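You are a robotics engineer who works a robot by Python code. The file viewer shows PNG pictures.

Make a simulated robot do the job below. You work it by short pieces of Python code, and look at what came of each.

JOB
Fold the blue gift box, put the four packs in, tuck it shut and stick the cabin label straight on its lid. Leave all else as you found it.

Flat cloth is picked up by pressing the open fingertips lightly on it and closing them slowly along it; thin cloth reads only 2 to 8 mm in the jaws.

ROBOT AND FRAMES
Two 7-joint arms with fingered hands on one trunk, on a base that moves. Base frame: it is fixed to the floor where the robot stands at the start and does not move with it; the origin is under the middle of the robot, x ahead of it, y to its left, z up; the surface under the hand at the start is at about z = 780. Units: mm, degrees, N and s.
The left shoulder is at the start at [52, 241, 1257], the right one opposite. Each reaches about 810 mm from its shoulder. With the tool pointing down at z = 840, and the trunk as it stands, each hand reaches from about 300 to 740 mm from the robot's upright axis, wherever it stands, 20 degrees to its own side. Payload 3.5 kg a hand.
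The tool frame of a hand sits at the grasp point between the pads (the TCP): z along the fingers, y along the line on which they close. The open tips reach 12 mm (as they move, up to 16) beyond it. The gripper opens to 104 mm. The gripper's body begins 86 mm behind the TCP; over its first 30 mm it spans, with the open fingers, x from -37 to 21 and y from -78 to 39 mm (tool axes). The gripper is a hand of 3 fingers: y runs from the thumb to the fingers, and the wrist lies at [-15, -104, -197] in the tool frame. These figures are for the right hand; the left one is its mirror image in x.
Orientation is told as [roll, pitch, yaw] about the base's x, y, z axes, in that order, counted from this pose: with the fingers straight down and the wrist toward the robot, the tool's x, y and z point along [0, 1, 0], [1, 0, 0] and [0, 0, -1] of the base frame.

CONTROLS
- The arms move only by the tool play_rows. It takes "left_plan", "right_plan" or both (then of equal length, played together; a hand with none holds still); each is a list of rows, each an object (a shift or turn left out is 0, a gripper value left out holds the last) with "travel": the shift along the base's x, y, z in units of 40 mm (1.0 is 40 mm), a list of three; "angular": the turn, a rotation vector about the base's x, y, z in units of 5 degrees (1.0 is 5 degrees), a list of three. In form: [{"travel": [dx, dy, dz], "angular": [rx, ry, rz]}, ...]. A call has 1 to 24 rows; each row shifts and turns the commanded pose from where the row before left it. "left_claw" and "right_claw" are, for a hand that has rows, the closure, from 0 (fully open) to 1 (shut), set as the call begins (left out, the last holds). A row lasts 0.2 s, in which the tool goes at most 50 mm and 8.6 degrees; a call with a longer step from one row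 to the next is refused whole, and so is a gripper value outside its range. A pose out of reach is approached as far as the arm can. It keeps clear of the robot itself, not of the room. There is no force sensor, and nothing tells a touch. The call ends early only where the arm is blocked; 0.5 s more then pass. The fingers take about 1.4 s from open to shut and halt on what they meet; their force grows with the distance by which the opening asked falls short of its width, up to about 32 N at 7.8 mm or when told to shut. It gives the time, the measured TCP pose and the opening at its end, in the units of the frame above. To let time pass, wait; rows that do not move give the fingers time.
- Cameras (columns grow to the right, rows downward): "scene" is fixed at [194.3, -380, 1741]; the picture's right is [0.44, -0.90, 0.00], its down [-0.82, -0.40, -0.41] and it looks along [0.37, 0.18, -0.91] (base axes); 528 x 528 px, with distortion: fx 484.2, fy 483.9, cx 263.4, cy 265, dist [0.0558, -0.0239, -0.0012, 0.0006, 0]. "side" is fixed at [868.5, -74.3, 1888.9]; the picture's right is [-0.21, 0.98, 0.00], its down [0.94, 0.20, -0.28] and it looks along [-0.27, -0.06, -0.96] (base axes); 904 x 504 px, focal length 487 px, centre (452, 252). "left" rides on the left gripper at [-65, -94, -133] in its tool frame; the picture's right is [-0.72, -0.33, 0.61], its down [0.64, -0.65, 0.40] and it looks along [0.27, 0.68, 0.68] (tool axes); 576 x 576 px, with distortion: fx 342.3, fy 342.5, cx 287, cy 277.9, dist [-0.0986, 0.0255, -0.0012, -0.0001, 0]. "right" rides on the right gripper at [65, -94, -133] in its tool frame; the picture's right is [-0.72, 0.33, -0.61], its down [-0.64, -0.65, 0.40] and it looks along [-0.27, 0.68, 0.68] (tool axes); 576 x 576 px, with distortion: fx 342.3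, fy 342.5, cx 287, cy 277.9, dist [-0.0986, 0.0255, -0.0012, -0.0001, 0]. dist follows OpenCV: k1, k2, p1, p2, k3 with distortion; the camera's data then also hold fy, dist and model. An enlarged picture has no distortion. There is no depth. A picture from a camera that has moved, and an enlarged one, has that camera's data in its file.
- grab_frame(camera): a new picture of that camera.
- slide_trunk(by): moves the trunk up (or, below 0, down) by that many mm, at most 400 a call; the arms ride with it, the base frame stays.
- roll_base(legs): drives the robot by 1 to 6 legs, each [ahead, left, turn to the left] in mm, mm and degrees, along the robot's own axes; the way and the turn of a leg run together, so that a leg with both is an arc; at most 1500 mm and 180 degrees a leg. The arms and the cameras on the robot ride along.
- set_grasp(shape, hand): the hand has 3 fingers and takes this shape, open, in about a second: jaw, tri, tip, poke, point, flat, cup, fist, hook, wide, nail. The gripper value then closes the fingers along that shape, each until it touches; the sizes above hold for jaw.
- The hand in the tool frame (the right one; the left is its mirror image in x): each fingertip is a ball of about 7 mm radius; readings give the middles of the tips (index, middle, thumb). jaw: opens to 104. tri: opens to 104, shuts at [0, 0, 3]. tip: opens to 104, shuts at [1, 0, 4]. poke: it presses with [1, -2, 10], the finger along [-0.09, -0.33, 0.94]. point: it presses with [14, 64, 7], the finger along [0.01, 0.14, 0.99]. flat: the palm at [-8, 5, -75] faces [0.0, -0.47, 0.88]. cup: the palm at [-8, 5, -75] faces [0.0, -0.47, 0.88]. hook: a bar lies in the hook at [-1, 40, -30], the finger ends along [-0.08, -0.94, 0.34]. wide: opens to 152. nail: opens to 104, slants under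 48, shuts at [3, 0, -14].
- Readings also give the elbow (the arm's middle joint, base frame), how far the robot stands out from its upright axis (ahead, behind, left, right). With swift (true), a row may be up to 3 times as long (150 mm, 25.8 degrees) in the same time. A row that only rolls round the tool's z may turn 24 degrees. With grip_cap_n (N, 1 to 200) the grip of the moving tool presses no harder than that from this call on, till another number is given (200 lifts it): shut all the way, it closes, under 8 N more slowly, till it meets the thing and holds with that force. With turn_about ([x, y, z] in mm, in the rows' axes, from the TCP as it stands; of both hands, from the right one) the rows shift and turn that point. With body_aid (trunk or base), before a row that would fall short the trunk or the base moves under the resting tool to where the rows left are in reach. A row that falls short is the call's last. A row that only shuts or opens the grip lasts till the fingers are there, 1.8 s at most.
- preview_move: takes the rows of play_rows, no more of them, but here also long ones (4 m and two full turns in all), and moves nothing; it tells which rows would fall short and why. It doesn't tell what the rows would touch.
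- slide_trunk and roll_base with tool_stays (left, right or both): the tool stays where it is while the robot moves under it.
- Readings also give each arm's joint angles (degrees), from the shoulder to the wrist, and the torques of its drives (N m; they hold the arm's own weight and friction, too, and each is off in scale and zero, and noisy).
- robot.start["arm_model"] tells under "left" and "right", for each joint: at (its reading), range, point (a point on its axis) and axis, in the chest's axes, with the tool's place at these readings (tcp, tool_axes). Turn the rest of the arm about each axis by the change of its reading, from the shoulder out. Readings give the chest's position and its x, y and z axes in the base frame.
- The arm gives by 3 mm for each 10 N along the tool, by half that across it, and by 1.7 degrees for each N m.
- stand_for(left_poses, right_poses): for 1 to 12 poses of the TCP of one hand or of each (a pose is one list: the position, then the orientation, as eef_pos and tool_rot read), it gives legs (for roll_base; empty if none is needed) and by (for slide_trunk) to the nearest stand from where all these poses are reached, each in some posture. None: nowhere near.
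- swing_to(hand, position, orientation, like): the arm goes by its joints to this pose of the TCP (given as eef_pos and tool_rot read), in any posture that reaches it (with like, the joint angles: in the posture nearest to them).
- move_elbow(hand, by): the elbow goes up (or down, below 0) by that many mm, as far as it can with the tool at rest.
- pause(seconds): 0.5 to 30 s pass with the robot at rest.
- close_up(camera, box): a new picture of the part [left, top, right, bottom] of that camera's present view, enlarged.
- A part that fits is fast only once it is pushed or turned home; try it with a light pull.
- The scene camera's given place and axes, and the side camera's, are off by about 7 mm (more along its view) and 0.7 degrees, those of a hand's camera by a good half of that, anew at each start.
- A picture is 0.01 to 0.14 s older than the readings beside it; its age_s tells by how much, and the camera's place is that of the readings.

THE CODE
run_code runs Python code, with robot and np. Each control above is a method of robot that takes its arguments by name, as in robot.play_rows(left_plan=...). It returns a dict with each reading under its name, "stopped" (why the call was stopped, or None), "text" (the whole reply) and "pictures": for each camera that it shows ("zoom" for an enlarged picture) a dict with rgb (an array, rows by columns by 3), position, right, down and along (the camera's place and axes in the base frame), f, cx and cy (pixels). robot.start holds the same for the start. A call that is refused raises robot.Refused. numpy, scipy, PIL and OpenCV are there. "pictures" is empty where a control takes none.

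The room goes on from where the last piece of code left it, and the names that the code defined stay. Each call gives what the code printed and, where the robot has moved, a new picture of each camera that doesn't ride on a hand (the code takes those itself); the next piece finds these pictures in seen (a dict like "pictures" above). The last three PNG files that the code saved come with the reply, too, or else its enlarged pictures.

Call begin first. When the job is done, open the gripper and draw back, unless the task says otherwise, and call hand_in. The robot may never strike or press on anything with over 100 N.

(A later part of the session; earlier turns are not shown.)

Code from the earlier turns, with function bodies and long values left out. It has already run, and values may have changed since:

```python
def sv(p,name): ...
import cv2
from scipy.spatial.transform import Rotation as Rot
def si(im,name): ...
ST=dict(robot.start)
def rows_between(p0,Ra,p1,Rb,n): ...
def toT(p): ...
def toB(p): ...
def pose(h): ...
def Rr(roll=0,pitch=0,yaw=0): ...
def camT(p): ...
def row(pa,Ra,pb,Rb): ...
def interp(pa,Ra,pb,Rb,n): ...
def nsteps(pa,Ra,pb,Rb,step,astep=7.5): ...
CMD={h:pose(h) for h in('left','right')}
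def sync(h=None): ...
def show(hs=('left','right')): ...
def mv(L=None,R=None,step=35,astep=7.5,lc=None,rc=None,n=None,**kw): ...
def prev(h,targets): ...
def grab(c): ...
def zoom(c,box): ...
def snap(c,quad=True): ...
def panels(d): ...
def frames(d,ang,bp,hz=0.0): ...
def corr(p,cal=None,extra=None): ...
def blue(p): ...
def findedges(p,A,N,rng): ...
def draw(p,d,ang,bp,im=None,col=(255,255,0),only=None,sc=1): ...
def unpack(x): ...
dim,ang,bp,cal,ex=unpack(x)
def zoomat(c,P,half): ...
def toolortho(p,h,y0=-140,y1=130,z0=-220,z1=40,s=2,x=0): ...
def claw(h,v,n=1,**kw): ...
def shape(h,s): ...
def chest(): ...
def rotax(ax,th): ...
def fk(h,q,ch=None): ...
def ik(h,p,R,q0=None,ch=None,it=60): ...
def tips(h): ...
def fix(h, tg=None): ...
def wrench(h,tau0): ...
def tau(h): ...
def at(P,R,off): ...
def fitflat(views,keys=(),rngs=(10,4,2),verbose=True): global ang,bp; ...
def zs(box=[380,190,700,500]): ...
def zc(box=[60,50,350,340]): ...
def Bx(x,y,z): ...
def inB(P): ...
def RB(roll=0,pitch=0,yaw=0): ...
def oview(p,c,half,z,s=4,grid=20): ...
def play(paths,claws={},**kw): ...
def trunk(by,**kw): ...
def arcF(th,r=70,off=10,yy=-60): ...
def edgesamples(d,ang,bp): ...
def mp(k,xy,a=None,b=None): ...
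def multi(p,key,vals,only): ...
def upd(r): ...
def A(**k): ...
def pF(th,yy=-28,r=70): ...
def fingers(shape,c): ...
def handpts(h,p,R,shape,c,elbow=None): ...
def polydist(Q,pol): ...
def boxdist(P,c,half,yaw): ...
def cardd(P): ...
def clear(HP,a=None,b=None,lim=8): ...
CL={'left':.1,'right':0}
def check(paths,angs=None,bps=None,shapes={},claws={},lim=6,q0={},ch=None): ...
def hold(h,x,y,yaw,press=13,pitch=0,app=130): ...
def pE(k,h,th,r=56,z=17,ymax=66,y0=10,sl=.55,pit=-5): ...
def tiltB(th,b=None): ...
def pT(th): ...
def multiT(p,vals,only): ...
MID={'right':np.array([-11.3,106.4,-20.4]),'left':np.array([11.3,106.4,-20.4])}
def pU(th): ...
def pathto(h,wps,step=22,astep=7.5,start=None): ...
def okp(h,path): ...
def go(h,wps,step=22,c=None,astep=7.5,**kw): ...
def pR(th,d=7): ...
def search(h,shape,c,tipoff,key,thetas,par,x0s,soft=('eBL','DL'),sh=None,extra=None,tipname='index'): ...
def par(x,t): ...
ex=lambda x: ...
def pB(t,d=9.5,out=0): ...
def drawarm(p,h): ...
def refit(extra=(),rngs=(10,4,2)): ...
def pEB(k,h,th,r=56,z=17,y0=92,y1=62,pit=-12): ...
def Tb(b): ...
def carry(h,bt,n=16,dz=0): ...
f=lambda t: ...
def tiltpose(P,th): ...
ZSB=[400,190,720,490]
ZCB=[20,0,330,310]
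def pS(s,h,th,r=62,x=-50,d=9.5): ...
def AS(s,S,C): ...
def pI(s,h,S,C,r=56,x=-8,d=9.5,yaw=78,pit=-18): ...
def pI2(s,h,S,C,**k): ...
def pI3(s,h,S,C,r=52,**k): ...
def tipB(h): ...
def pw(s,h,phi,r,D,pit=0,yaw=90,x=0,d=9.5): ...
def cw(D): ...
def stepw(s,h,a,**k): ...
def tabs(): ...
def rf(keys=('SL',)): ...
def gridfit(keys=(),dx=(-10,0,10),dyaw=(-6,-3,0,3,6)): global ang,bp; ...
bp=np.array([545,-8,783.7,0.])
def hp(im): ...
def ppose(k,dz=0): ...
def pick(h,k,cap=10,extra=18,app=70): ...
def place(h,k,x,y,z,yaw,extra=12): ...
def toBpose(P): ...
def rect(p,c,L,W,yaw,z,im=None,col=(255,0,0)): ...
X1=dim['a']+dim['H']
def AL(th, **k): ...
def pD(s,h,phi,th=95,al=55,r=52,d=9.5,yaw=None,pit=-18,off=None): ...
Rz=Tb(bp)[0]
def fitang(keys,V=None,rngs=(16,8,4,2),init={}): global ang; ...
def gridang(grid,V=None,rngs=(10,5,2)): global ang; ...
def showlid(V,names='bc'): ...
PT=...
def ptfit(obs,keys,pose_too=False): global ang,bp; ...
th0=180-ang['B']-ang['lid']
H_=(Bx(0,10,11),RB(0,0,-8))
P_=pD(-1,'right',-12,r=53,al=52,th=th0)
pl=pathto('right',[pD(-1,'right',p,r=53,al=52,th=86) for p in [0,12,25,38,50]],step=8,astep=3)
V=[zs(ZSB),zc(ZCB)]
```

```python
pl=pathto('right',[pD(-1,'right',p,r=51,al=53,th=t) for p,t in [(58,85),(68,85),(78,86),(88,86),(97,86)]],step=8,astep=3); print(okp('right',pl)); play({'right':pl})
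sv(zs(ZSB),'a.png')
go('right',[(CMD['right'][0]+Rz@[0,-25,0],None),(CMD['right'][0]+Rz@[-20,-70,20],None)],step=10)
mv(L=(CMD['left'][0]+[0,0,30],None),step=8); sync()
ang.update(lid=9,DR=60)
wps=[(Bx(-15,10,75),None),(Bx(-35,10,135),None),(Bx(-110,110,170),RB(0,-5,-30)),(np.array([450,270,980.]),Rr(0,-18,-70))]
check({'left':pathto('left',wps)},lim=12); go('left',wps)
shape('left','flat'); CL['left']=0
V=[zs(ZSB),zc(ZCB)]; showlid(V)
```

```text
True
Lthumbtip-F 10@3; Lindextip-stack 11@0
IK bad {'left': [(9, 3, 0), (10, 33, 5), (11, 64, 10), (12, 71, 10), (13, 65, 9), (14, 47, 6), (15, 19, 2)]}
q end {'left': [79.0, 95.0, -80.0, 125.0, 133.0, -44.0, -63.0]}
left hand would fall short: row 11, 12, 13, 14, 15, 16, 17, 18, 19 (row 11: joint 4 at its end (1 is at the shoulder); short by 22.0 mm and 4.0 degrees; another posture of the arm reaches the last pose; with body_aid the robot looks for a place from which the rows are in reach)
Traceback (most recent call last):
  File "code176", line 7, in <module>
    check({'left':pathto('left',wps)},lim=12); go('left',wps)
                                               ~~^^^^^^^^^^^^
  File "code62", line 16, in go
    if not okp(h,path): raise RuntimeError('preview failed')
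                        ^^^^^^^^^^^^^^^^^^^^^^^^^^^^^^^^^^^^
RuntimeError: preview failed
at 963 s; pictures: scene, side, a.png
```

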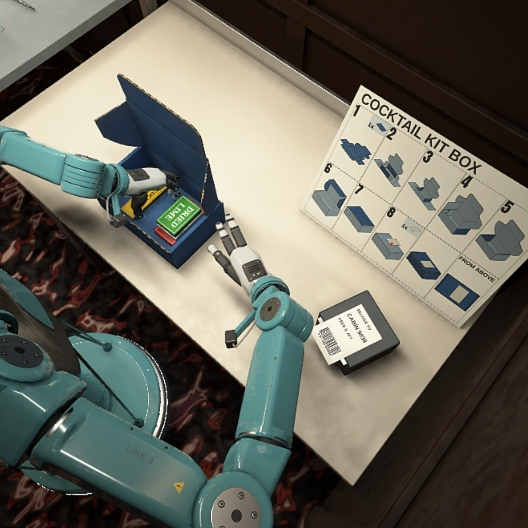

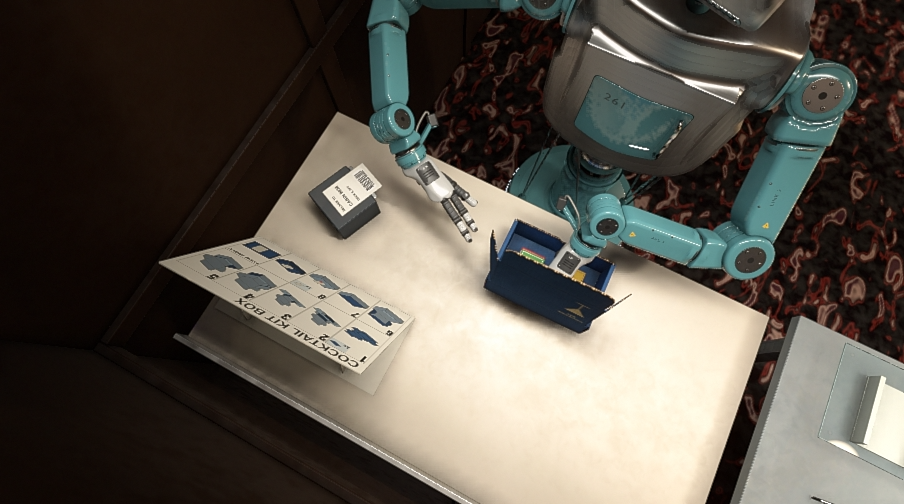

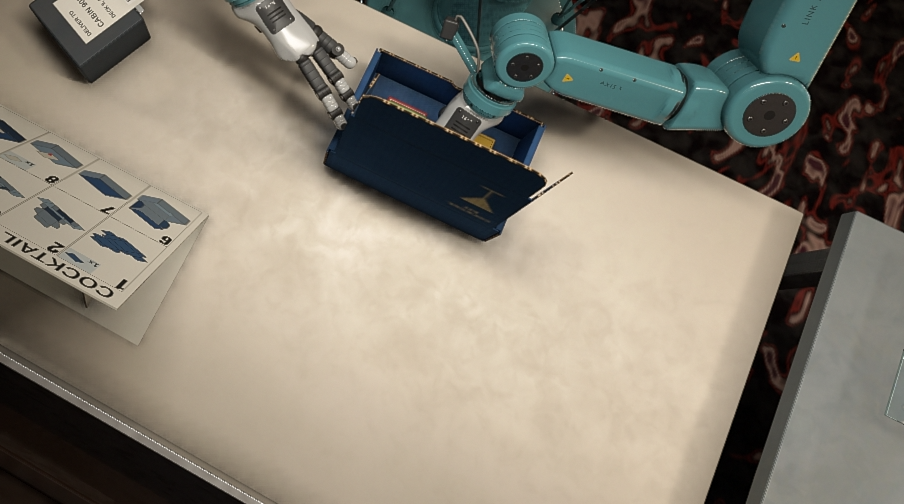

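```python
ang.update(lid=5)
wps=[(Bx(-15,10,75),None),(Bx(-25,12,115),RB(0,0,-30)),(Bx(-45,70,118),RB(0,0,-65)),(Bx(-55,200,120),RB(0,-5,-75)),(Bx(-40,310,100),RB(0,-18,-78))]
check({'left':pathto('left',wps)},lim=12); go('left',wps)
shape('left','flat'); CL['left']=0
V=[zs(ZSB),zc(ZCB)]; showlid(V)
```

```text
Lindextip-stack 11@0; Lthumbtip-F 11@3
q end {'left': [36.0, 77.0, -43.0, 100.0, 132.0, -57.0, -82.0]}
at 969 s; pictures: scene, side, b.png, c.png
```

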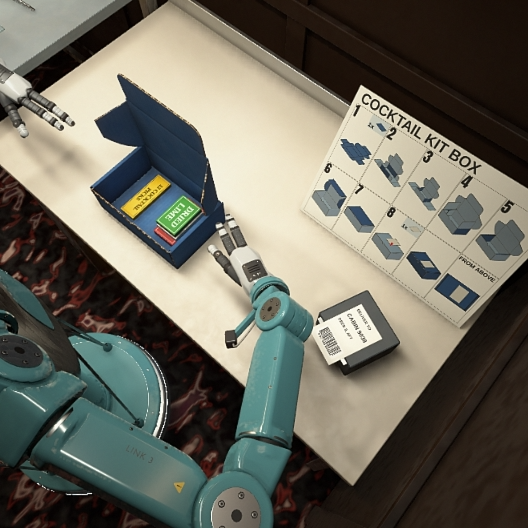

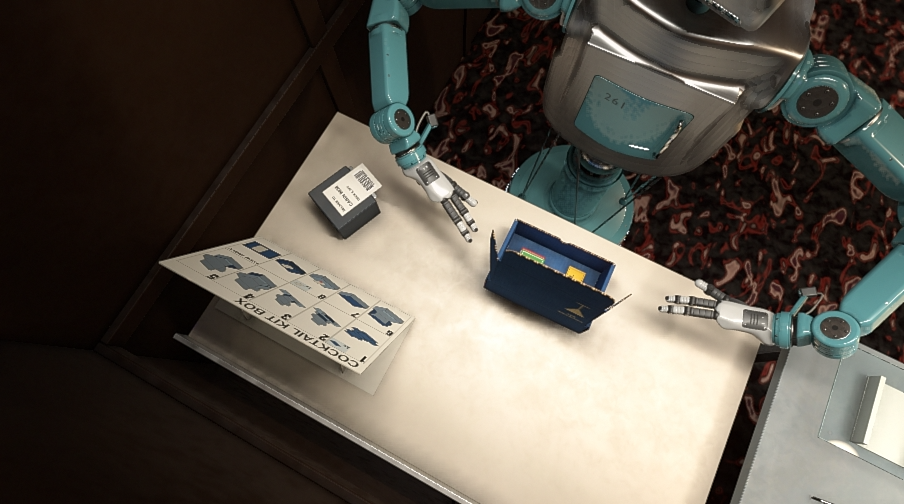

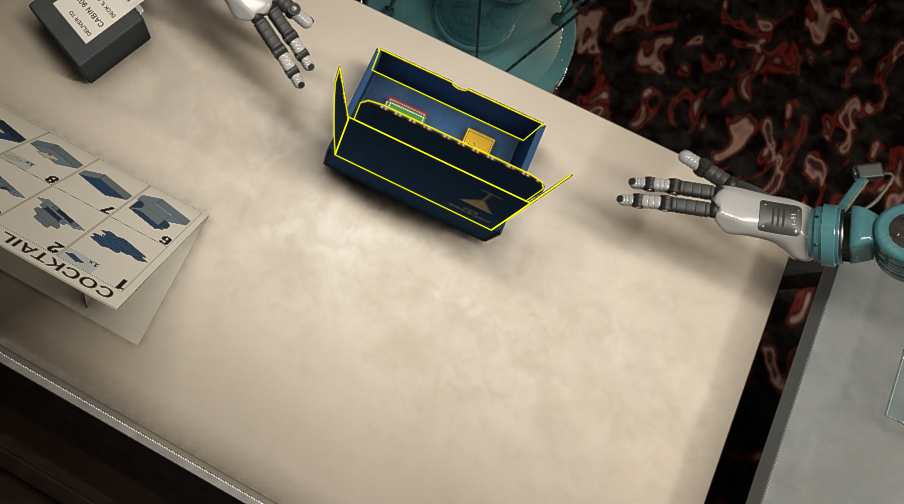

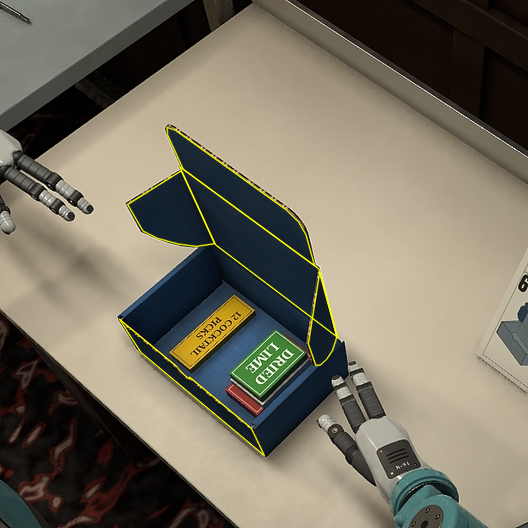

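```python
HS=((1,'left'),(-1,'right'))
def p2(s,h,phi,th,al=105,r=40): return pD(s,h,phi,th,al=al,r=r,yaw=80,off=MID[h])
pl={h:pathto(h,[(p2(s,h,45,86)[0]+Rz@[0,s*35,0],p2(s,h,45,86)[1]),p2(s,h,48,86)],step=14) for s,h in HS}
check(pl,lim=8); print([okp(h,pl[h]) for h in pl]); play(pl)
PHs=[58,66,74,82,90,95,98]
pl={h:[p2(s,h,p,86) for p in PHs] for s,h in HS}
check(pl,angs=[AL(86,DL=p,DR=p) for p in PHs],lim=5); play(pl)
ang.update(DL=98,DR=98); V=[zs(ZSB),zc(ZCB)]; showlid(V); sv(zoomat('scene',Bx(40,0,120),150),'a.png'); print(tipB('left'),tipB('right'))
```

```text
Lindextip-DL 4@8; Rindextip-DR 4@7
q end {'left': [41.0, 52.0, -27.0, 96.0, 106.0, -73.0, -60.0], 'right': [44.0, 52.0, -30.0, 93.0, 107.0, -74.0, -62.0]}
[True, True]
Lindextip-DL -5@0; Rindextip-DR -5@0; Lmiddletip-DL 0@6; Rmiddletip-DR 0@6
q end {'left': [42.0, 55.0, -34.0, 103.0, 106.0, -65.0, -55.0], 'right': [43.0, 53.0, -33.0, 100.0, 106.0, -68.0, -57.0]}
[[7.0, 117.4, 187.0], [31.6, 110.7, 183.8], [-28.2, 155.4, 194.7]] [[5.5, -117.5, 185.2], [30.5, -111.6, 182.9], [-30.5, -157.9, 192.8]]
at 974 s; pictures: scene, side, b.png, c.png, a.png
```

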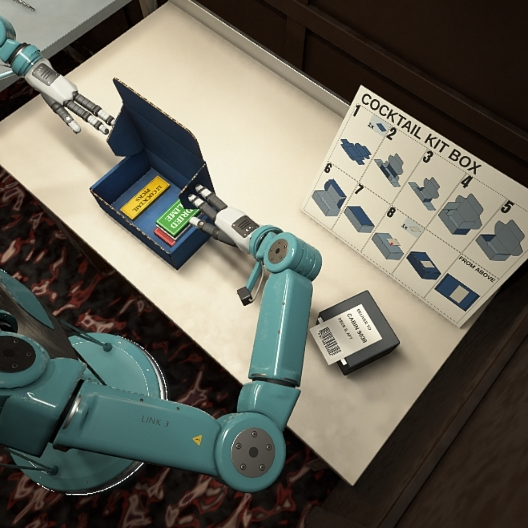

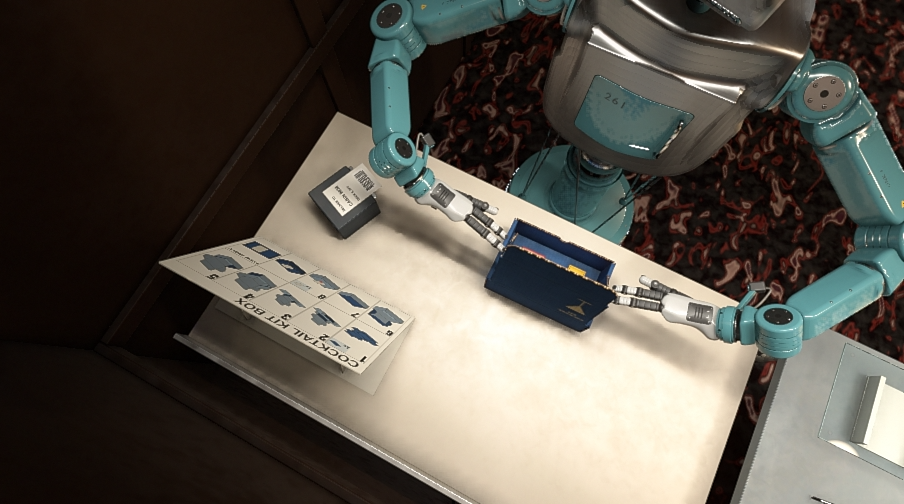

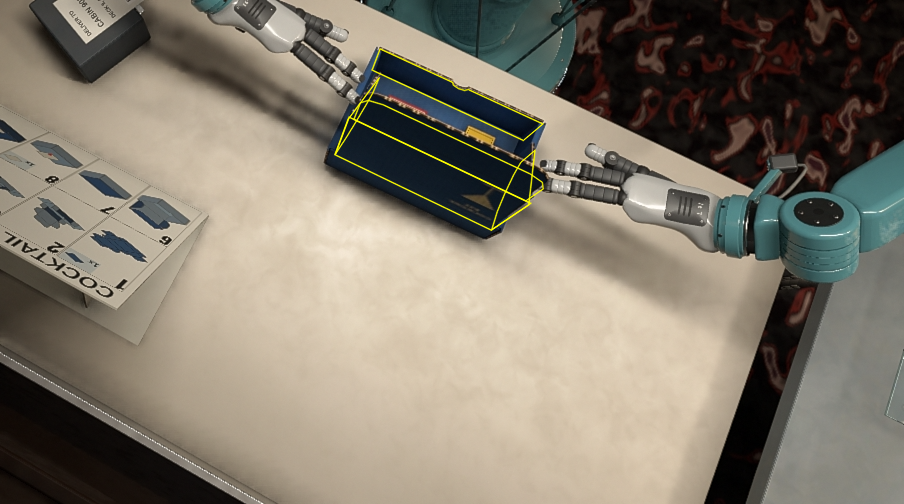

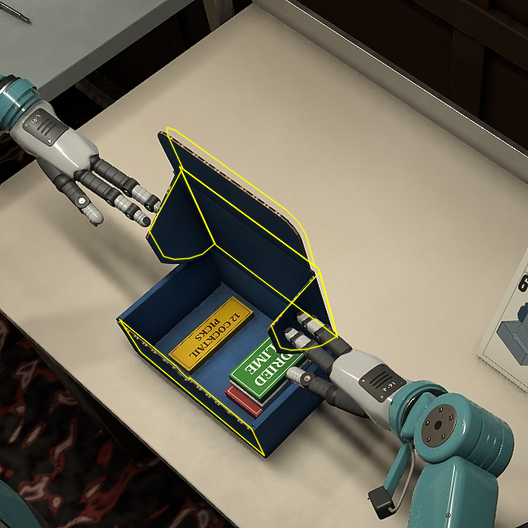

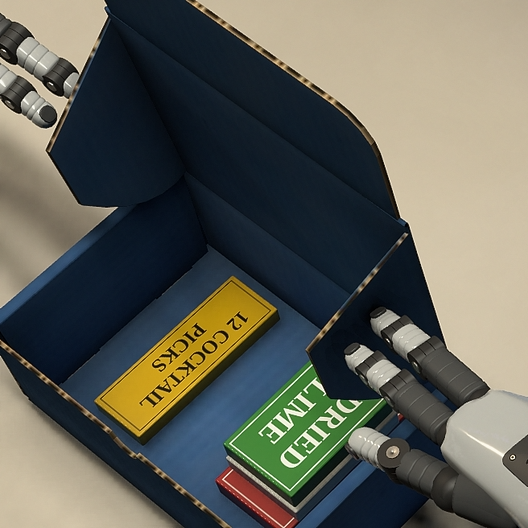

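```python
THs=[82,78,74,70,66,62]
pl={h:[p2(s,h,98,t) for t in THs] for s,h in HS}; print([okp(h,pl[h]) for h in pl]); play(pl)
ang=AL(60); V=[zs(ZSB),zc(ZCB)]; showlid(V); sv(zoomat('scene',Bx(20,0,120),150),'a.png'); print(tipB('left'),tipB('right'))
```

```text
[True, True]
[[-31.6, 118.3, 158.5], [-7.0, 111.9, 156.2], [-66.7, 156.4, 166.1]] [[-33.6, -117.1, 158.5], [-10.8, -110.8, 157.2], [-69.3, -157.8, 166.0]]
at 975 s; pictures: scene, side, b.png, c.png, a.png
```

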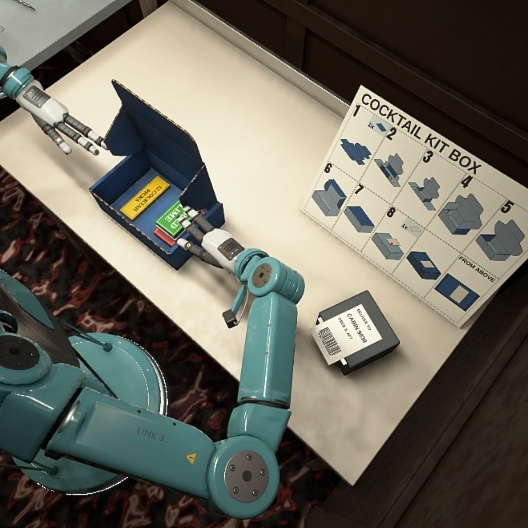

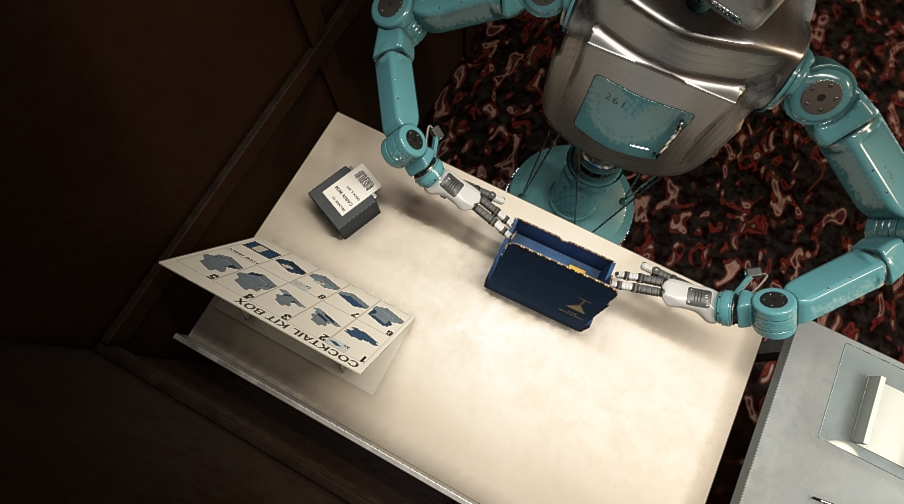

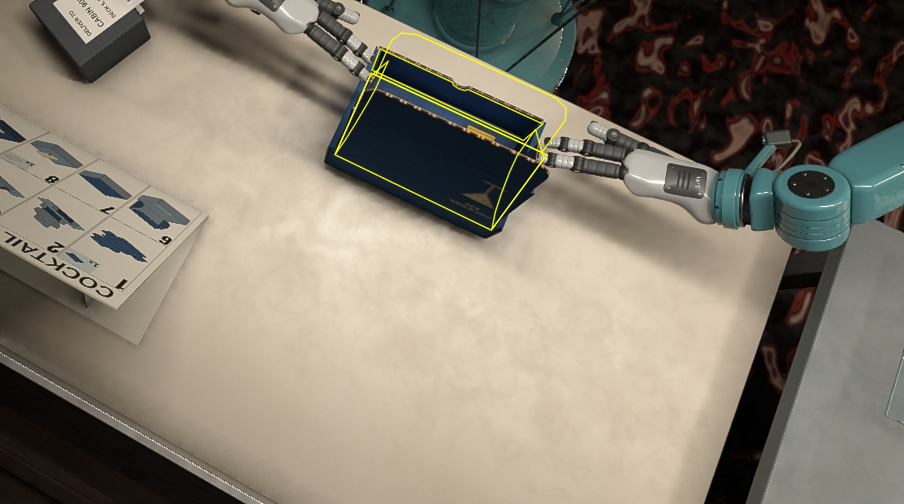

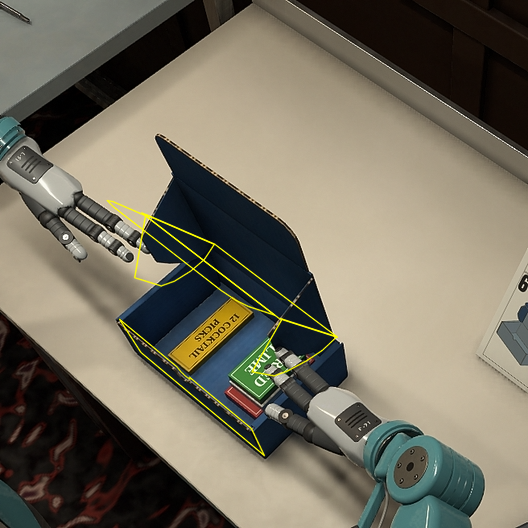

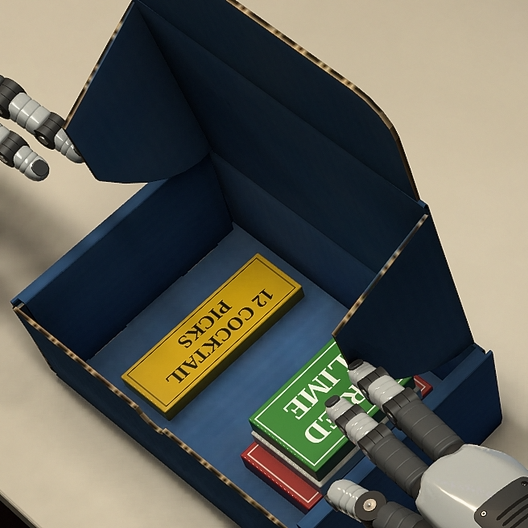

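```python
pl={h:[p2(s,h,98,t) for t in [66,70,74,78,82]] for s,h in HS}; play(pl)
ang=AL(83)
sv(zoomat('scene',Bx(65,-110,90),35),'a.png'); sv(zoomat('scene',Bx(65,110,90),35),'b.png'); sv(zoomat('side',Bx(65,110,90),35),'c.png')
```

```text
at 977 s; pictures: scene, side, a.png, b.png, c.png
```

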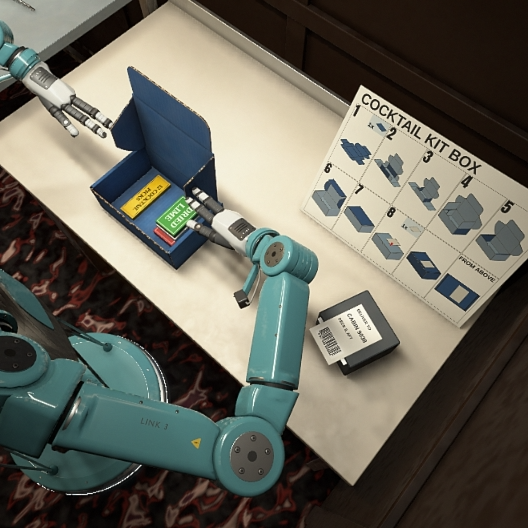

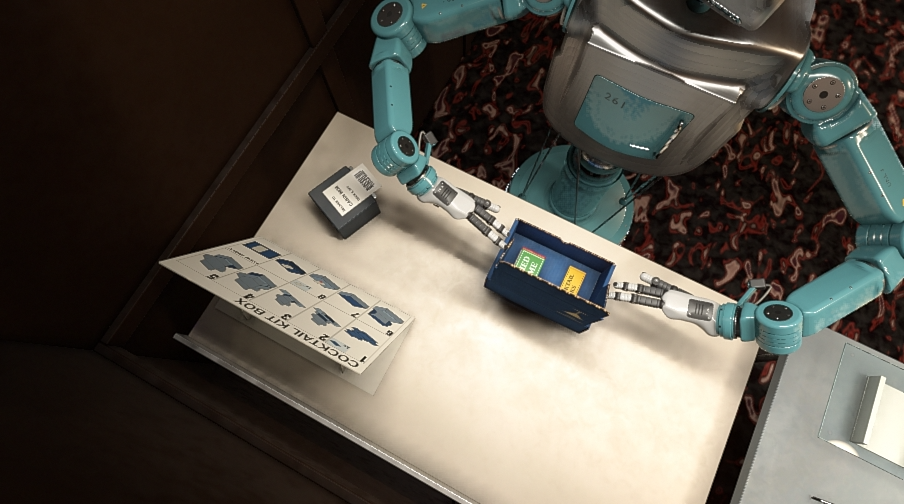

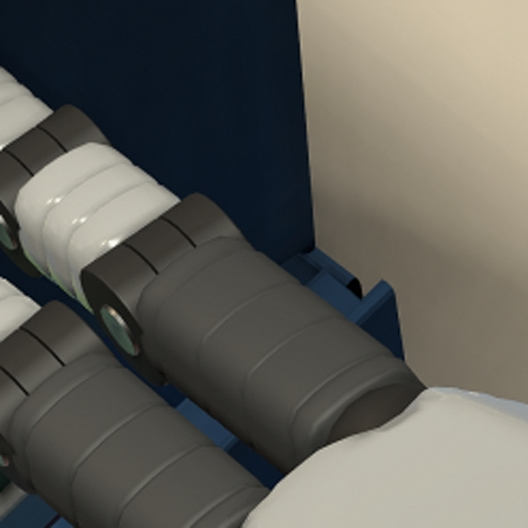

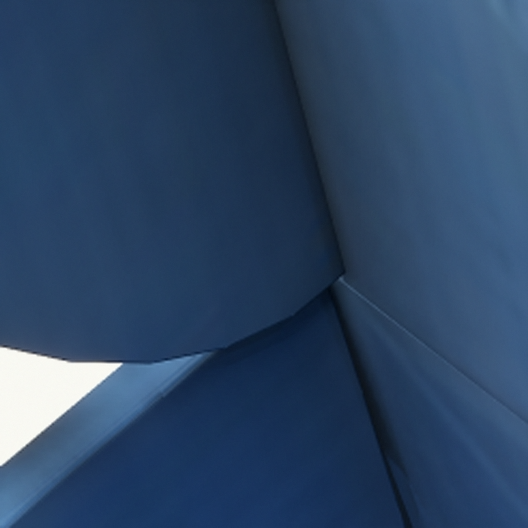

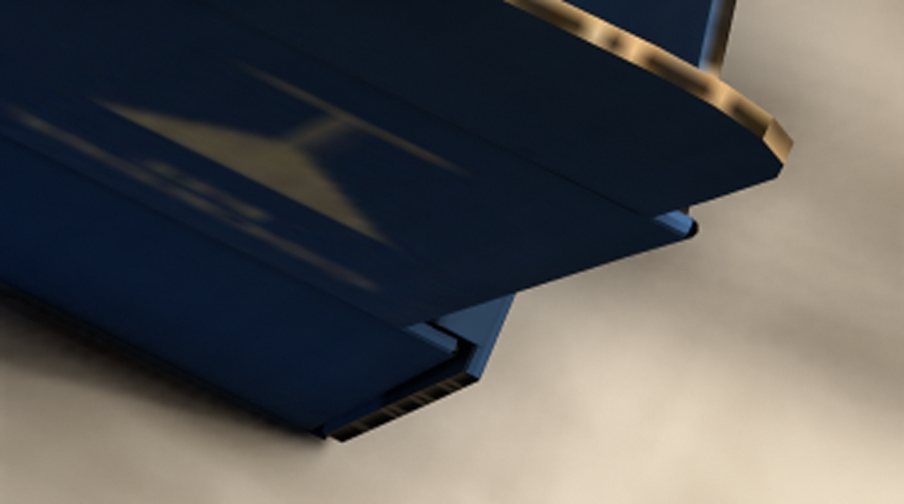

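```python
pl={h:pathto(h,[(CMD[h][0]+Rz@[0,s*60,0],None)],step=10) for s,h in HS}; play(pl)
ang=AL(95,DL=60,DR=60)
V=[zs(ZSB),zc(ZCB)]; showlid(V); sv(V[1],'a.png')
```

```text
at 979 s; pictures: scene, side, b.png, c.png, a.png
```

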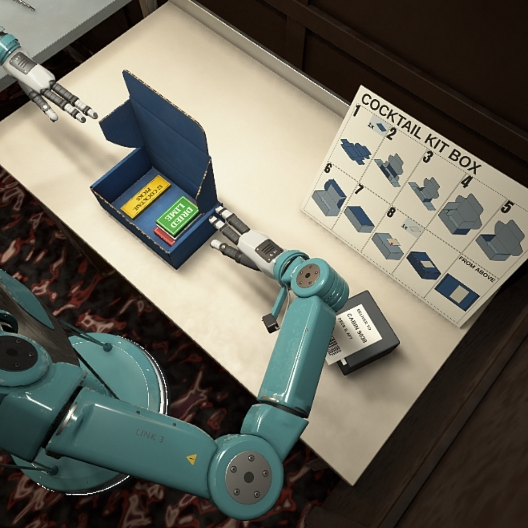

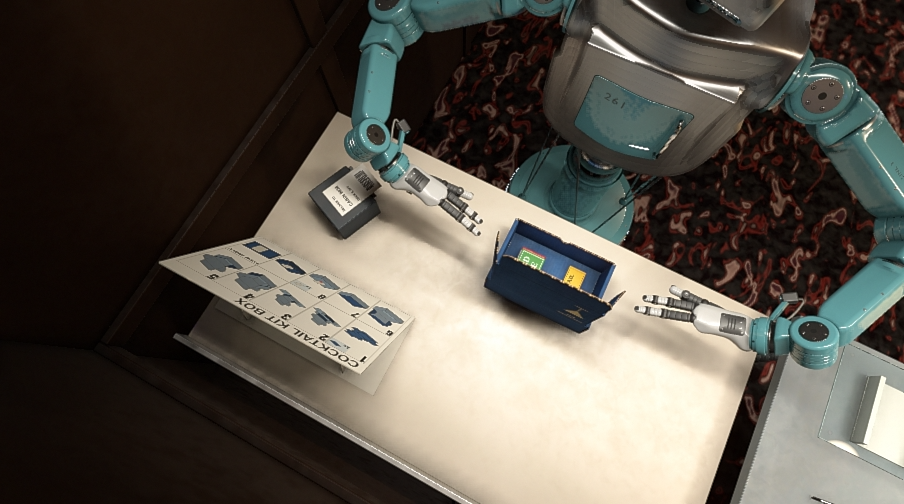

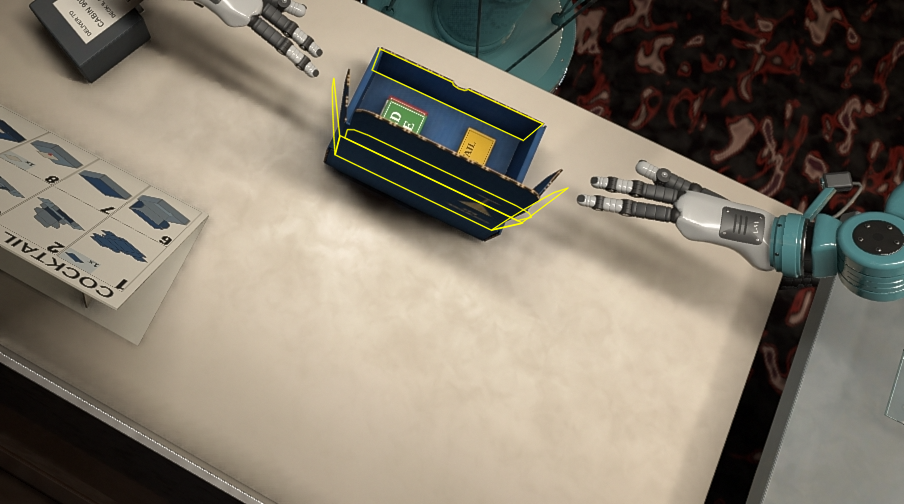

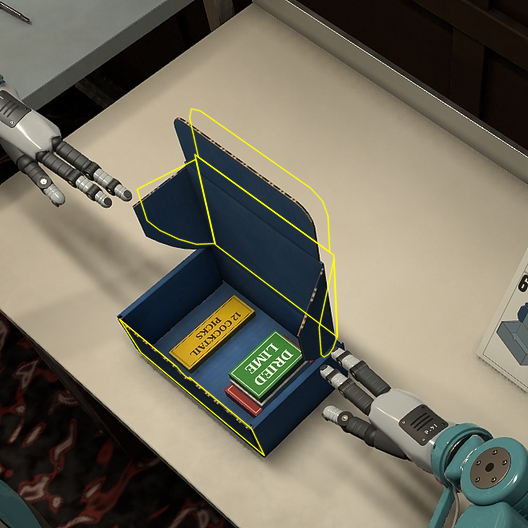

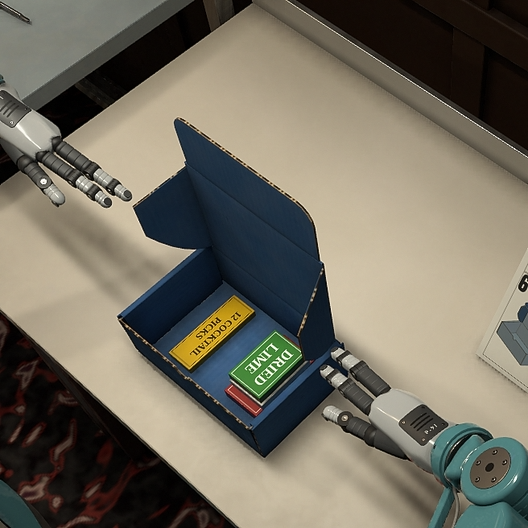

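```python
ang=AL(90,DL=72,DR=72)
ptfit([(V[0],'DLc',(562,170)),(V[1],'DLc',(133,206)),(V[0],'DRc',(348,69)),(V[1],'DRc',(300,333)),(V[1],'FL',(118,317)),(V[0],'FL',(545,124)),(V[1],'FR',(264,457)),(V[0],'FR',(378,47))],['lid','DL','DR'],True); showlid(V)
print(ST['left_fingertips'],ST['right_fingertips'])
THF={'left':np.array(ST['left_fingertips'][2]),'right':np.array(ST['right_fingertips'][2])}
def rotH(P,dth):   # turn a pose with the lid about its hinge; dth<0 closes
    Rz,t=Tb(bp); M=Rz@Rot.from_euler('y',dth,degrees=True).as_matrix()@Rz.T; H=mp('B',(X1,0,0))
    return (M@(P[0]-H)+H,M@P[1])
def p3(s,h,phi,th,al=105,r=27,yaw=60,pit=-10,d=10.3,turn=.7):
    n='L' if s>0 else 'R'; R=rotH((np.zeros(3),RB(0,pit,-s*yaw)),(th-90)*turn)[1]
    return at(mp('D'+n,(X1+al,s*(107.5+r),-d),AL(th,**{'D'+n:phi})),R,THF[h])
for yaw,r in((60,27),(66,24),(55,29)):
  for th in (90,70,50):
    P=p3(1,'left',97,th,r=r,yaw=yaw); R_,t_=frames(dim,AL(th),bp)[1]['lid']
    T_=(np.array(ST['left_fingertips'])@P[1].T+P[0]-t_)@R_-[X1,0,0]
    print(yaw,r,th,T_.round(0).tolist(),end=' '); check({'left':[P]},angs=[AL(th,DL=97,DR=97)],lim=8)
```

```text
{'lid': -0.0, 'DL': 65.1, 'DR': 76.7} theta 91.0 bp [538.9  -9.7 783.7   0.9] res [ -1.8   1.3   2.4  -1.2   0.5  -0.8  -0.8   2.6   2.4   8.2  -7.1  -6.7
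 -11.1 -22.1  -2.5  -4.2]
[[-11.9, 96.1, -25.2], [10.8, 103.0, -16.4], [-39.7, 57.0, -46.1]] [[11.9, 97.4, -24.8], [-9.6, 106.1, -19.8], [40.1, 55.9, -46.4]]
60 27 90 [[91.0, 92.0, -17.0], [84.0, 96.0, -41.0], [105.0, 114.0, 28.0]] Lindex3-lid -1@0; Lindex2-lid -1@0; Lindex2-DL -1@0; Lthumbtip-DL 1@0; Lindex3-DL 1@0; Lindextip-lid 3@0; Lindextip-DL 7@0; Lindex1-DL 8@0
q end {'left': [66.0, 55.0, -63.0, 105.0, 85.0, -49.0, -18.0]}
60 27 70 [[87.0, 92.0, -15.0], [77.0, 96.0, -38.0], [105.0, 114.0, 28.0]] Lindex3-lid -2@0; Lindex2-lid -2@0; Lindex2-DL -1@0; Lindex3-DL 0@0; Lthumbtip-DL 1@0; Lindextip-lid 2@0; Lindextip-DL 5@0; Lindex1-DL 8@0
q end {'left': [56.0, 61.0, -62.0, 119.0, 65.0, -35.0, -11.0]}
60 27 50 [[82.0, 92.0, -13.0], [70.0, 96.0, -35.0], [105.0, 114.0, 28.0]] Lindex3-lid -3@0; Lindex2-lid -3@0; Lindex2-DL -1@0; Lindex3-DL -1@0; Lindextip-lid -0@0; Lthumbtip-DL 1@0; Lindextip-DL 4@0; Lindex1-DL 8@0
q end {'left': [34.0, 62.0, -49.0, 125.0, 38.0, -25.0, -5.0]}
66 24 90 [[91.0, 88.0, -17.0], [84.0, 89.0, -42.0], [105.0, 115.0, 25.0]] Lindex2-lid -1@0; Lindex2-DL 1@0; Lthumbtip-DL 1@0; Lindex3-lid 1@0; Lindex3-DL 3@0; Lindextip-lid 5@0; Lindex1-DL 5@0; Lindex1-lid 7@0
q end {'left': [66.0, 51.0, -61.0, 99.0, 92.0, -53.0, -30.0]}
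66 24 70 [[87.0, 88.0, -16.0], [77.0, 89.0, -39.0], [105.0, 115.0, 25.0]] Lindex2-lid -1@0; Lindex3-lid 0@0; Lindex2-DL 0@0; Lthumbtip-DL 1@0; Lindex3-DL 3@0; Lindextip-lid 3@0; Lindex1-DL 6@0; Lindex1-lid 7@0
q end {'left': [59.0, 60.0, -62.0, 114.0, 77.0, -37.0, -25.0]}
66 24 50 [[83.0, 88.0, -14.0], [70.0, 89.0, -36.0], [105.0, 115.0, 25.0]] Lindex2-lid -2@0; Lindex3-lid -1@0; Lindex2-DL -0@0; Lthumbtip-DL 1@0; Lindextip-lid 1@0; Lindex3-DL 1@0; Lindex1-DL 6@0; Lindextip-DL 7@0; Lindex1-lid 7@0
q end {'left': [43.0, 63.0, -57.0, 122.0, 52.0, -25.0, -18.0]}
55 29 90 [[91.0, 96.0, -17.0], [84.0, 102.0, -40.0], [105.0, 114.0, 30.0]] Lindex3-lid -1@0; Lindex2-lid -1@0; Lindex3-DL -0@0; Lindex2-DL -0@0; Lthumbtip-DL 1@0; Lindextip-lid 2@0; Lindextip-DL 5@0
q end {'left': [65.0, 56.0, -64.0, 110.0, 78.0, -47.0, -7.0]}
55 29 70 [[86.0, 96.0, -15.0], [77.0, 102.0, -38.0], [105.0, 114.0, 30.0]] Lindex3-lid -2@0; Lindex2-lid -2@0; Lindex3-DL -1@0; Lindex2-DL -1@0; Lthumbtip-DL 1@0; Lindextip-lid 1@0; Lindextip-DL 3@0
q end {'left': [52.0, 62.0, -60.0, 122.0, 54.0, -35.0, 2.0]}
55 29 50 [[82.0, 96.0, -13.0], [70.0, 102.0, -34.0], [105.0, 114.0, 30.0]] Lindex3-lid -3@0; Lindex2-lid -3@0; Lindex3-DL -2@0; Lindex2-DL -2@0; Lindextip-lid -1@0; Lthumbtip-DL 1@0; Lindextip-DL 1@0
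q end {'left': [25.0, 59.0, -43.0, 127.0, 28.0, -27.0, 3.0]}
at 979 s; pictures: b.png, c.png
```

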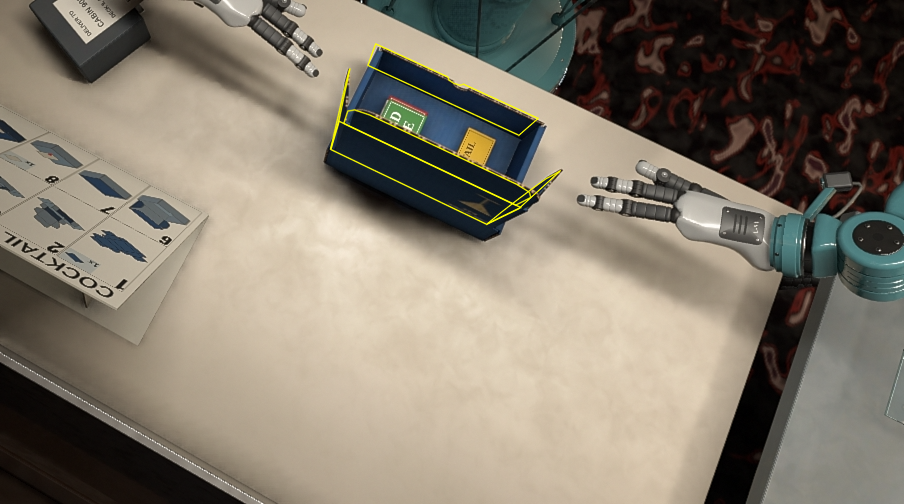

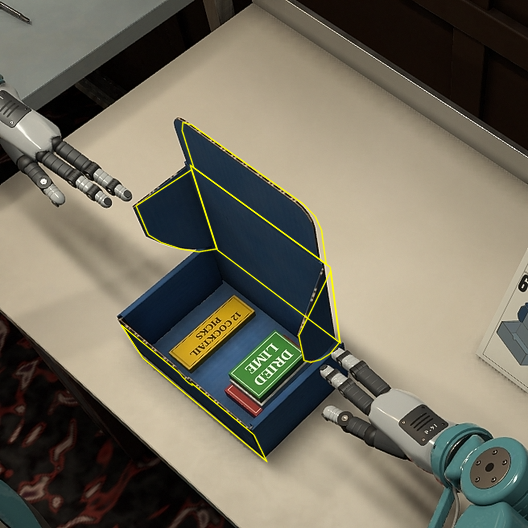

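```python
bp=np.array([542.7,-1.6,783.7,.9]); ang=AL(90,DL=72,DR=72)
PT['FRb']=('base',(-76.4,-117.7,-1))
ptfit([(V[0],'DLc',(562,170)),(V[1],'DLc',(133,206)),(V[0],'DRc',(348,69)),(V[1],'DRc',(300,333)),(V[1],'FL',(118,318)),(V[0],'FL',(544,123)),(V[1],'FR',(252,428)),(V[0],'FR',(379,47))],['lid','DL','DR'],True)
for p,n in zip(V,'bc'): si(cv2.resize(draw(p,dim,ang,bp,only=['lid','DL','DR','T','F','SL','SR'])[(20 if n=='b' else 100):(270 if n=='b' else 480),(290 if n=='b' else 80):(600 if n=='b' else 380)],None,fx=2.5,fy=2.5,interpolation=cv2.INTER_CUBIC),n+'.png')
```

```text
{'lid': 1.8, 'DL': 70.5, 'DR': 70.9} theta 89.2 bp [542.9  -1.4 783.7   1. ] res [-0.   0.6  0.2  0.4  0.4  2.1  0.2  1.4  0.4  1.4 -1.2 -0.2 -1.6  0.3
  0.8  1.1]
at 979 s; pictures: b.png, c.png
```

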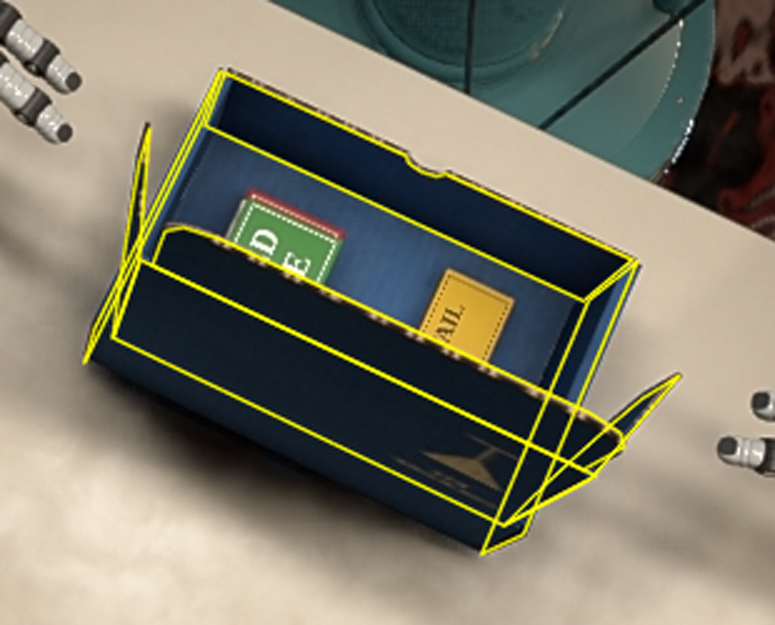

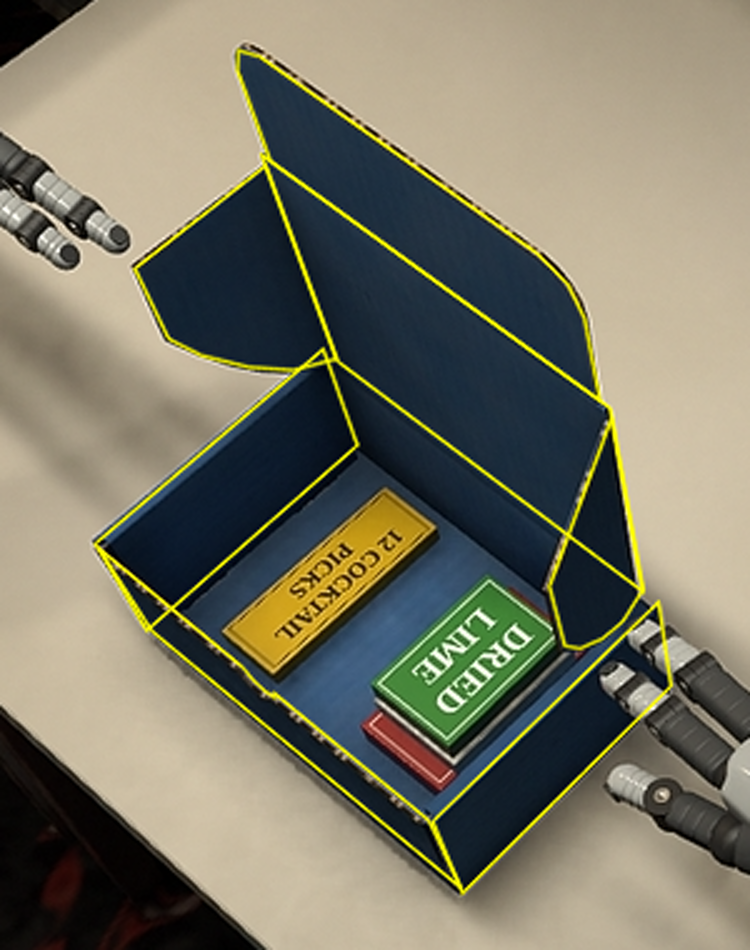

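```python
Rz=Tb(bp)[0]; th0=180-ang['B']-ang['lid']
def q3(s,h,phi,th,al=110,dy=0):
    P=p3(s,h,phi,th,al=al,r=26,yaw=63,pit=-10,turn=.8); return (P[0]+Rz@[0,s*dy,0],P[1])
pl={h:pathto(h,[q3(s,h,90,94,dy=62),q3(s,h,90,94,dy=25),q3(s,h,90,93,dy=6)],step=10,astep=4) for s,h in HS}
check(pl,lim=8); print([okp(h,pl[h]) for h in pl])
THs=[89,85,81,77,73,69,65,60,55,50,45]
P3={h:[q3(s,h,97,t,al=110-(89-t)*.3) for t in THs] for s,h in HS}
check(P3,angs=[AL(t,DL=97,DR=97) for t in THs],lim=8); print([okp(h,P3[h]) for h in P3])
```

```text
Rthumbtip-DR -1@14; Lthumbtip-DL -1@13
q end {'left': [58.0, 49.0, -47.0, 98.0, 88.0, -62.0, -28.0], 'right': [58.0, 47.0, -46.0, 95.0, 89.0, -64.0, -32.0]}
[True, True]
Lindex3-lid -2@10; Lindex2-lid -2@10; Rindex2-lid -2@10; Lindex2-DL -1@10; Rindex3-lid -1@10; Rindex2-DR -1@10; Rthumbtip-DR -0@10; Lindex3-DL 0@10; Lthumbtip-DL 1@10; Lindextip-lid 1@10; Rindex3-DR 1@10; Rindextip-lid 2@10; Rindex1-DR 6@0; Lindextip-DL 6@10; Lindex1-DL 6@0; Rindextip-DR 7@10; Rindex1-lid 8@8
q end {'left': [32.0, 62.0, -50.0, 121.0, 33.0, -17.0, -9.0], 'right': [33.0, 62.0, -50.0, 119.0, 47.0, -15.0, -24.0]}
[True, True]
at 979 s; pictures: scene, side
```

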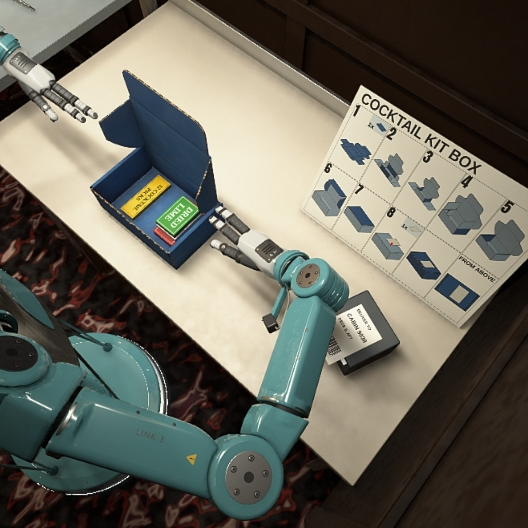

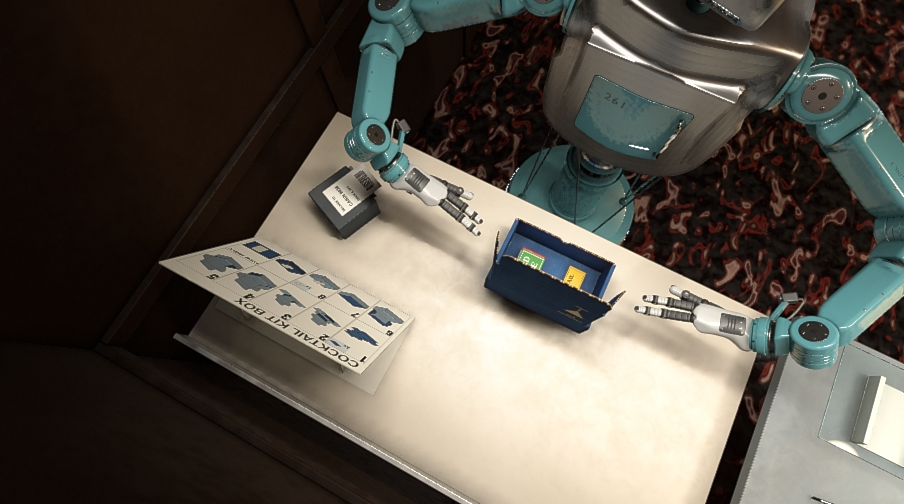

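```python
play(pl)
play({h:[q3(s,h,90,91,dy=2),q3(s,h,97,89)] for s,h in HS})
ang=AL(89,DL=97,DR=97); V=[zs(ZSB),zc(ZCB)]; showlid(V); sv(zoomat('scene',Bx(40,0,140),170),'a.png'); print(tipB('left'),tipB('right'))
```

```text
[[93.9, 87.9, 180.0], [118.0, 90.7, 172.9], [47.7, 113.2, 193.8]] [[93.4, -88.2, 179.9], [116.9, -89.5, 176.9], [49.4, -114.6, 193.8]]
at 983 s; pictures: scene, side, b.png, c.png, a.png
```

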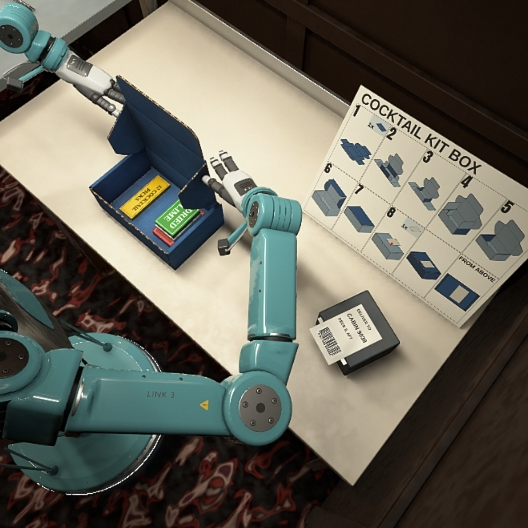

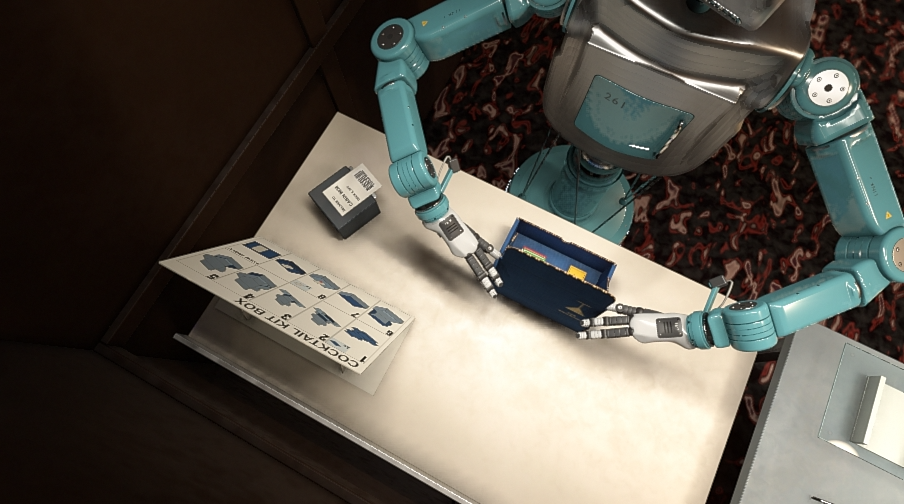

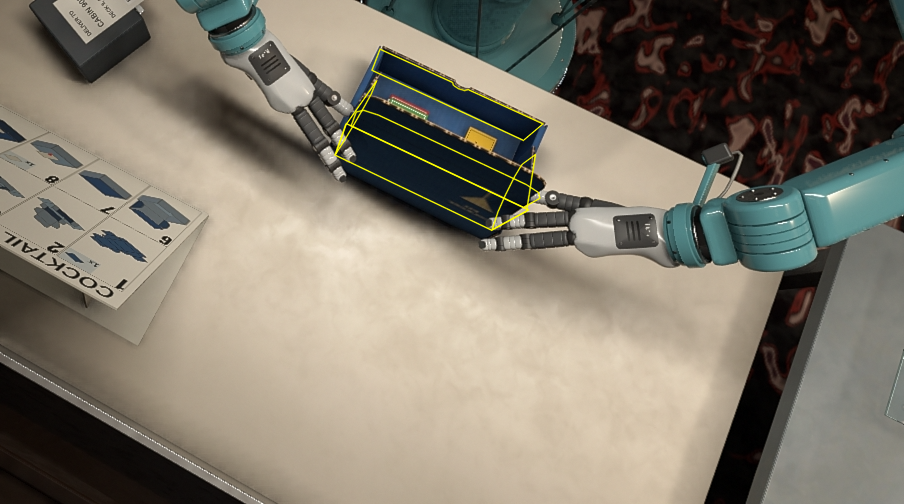

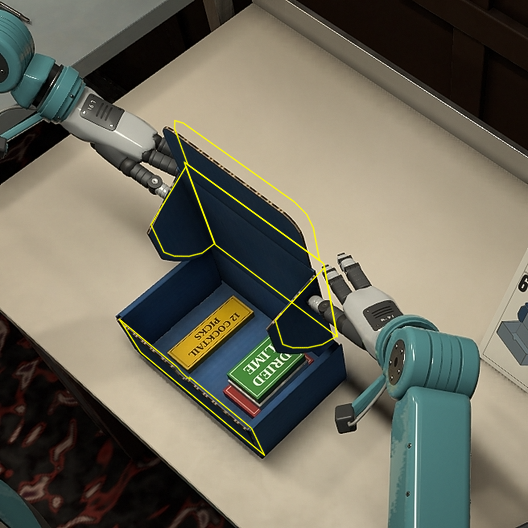

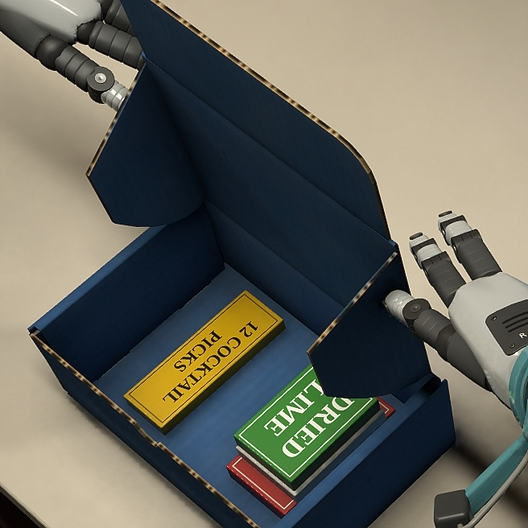

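```python
play({h:P3[h][1:6] for h in P3})
ang=AL(67,DL=97,DR=97); V=[zs(ZSB),zc(ZCB)]; showlid(V); sv(zoomat('scene',Bx(20,0,120),170),'a.png'); print(tipB('left'),tipB('right'))
```

```text
[[64.6, 89.1, 169.3], [88.3, 91.6, 169.1], [16.8, 114.2, 170.7]] [[61.2, -88.2, 169.6], [84.6, -89.4, 173.2], [13.4, -114.5, 170.9]]
at 985 s; pictures: scene, side, b.png, c.png, a.png
```

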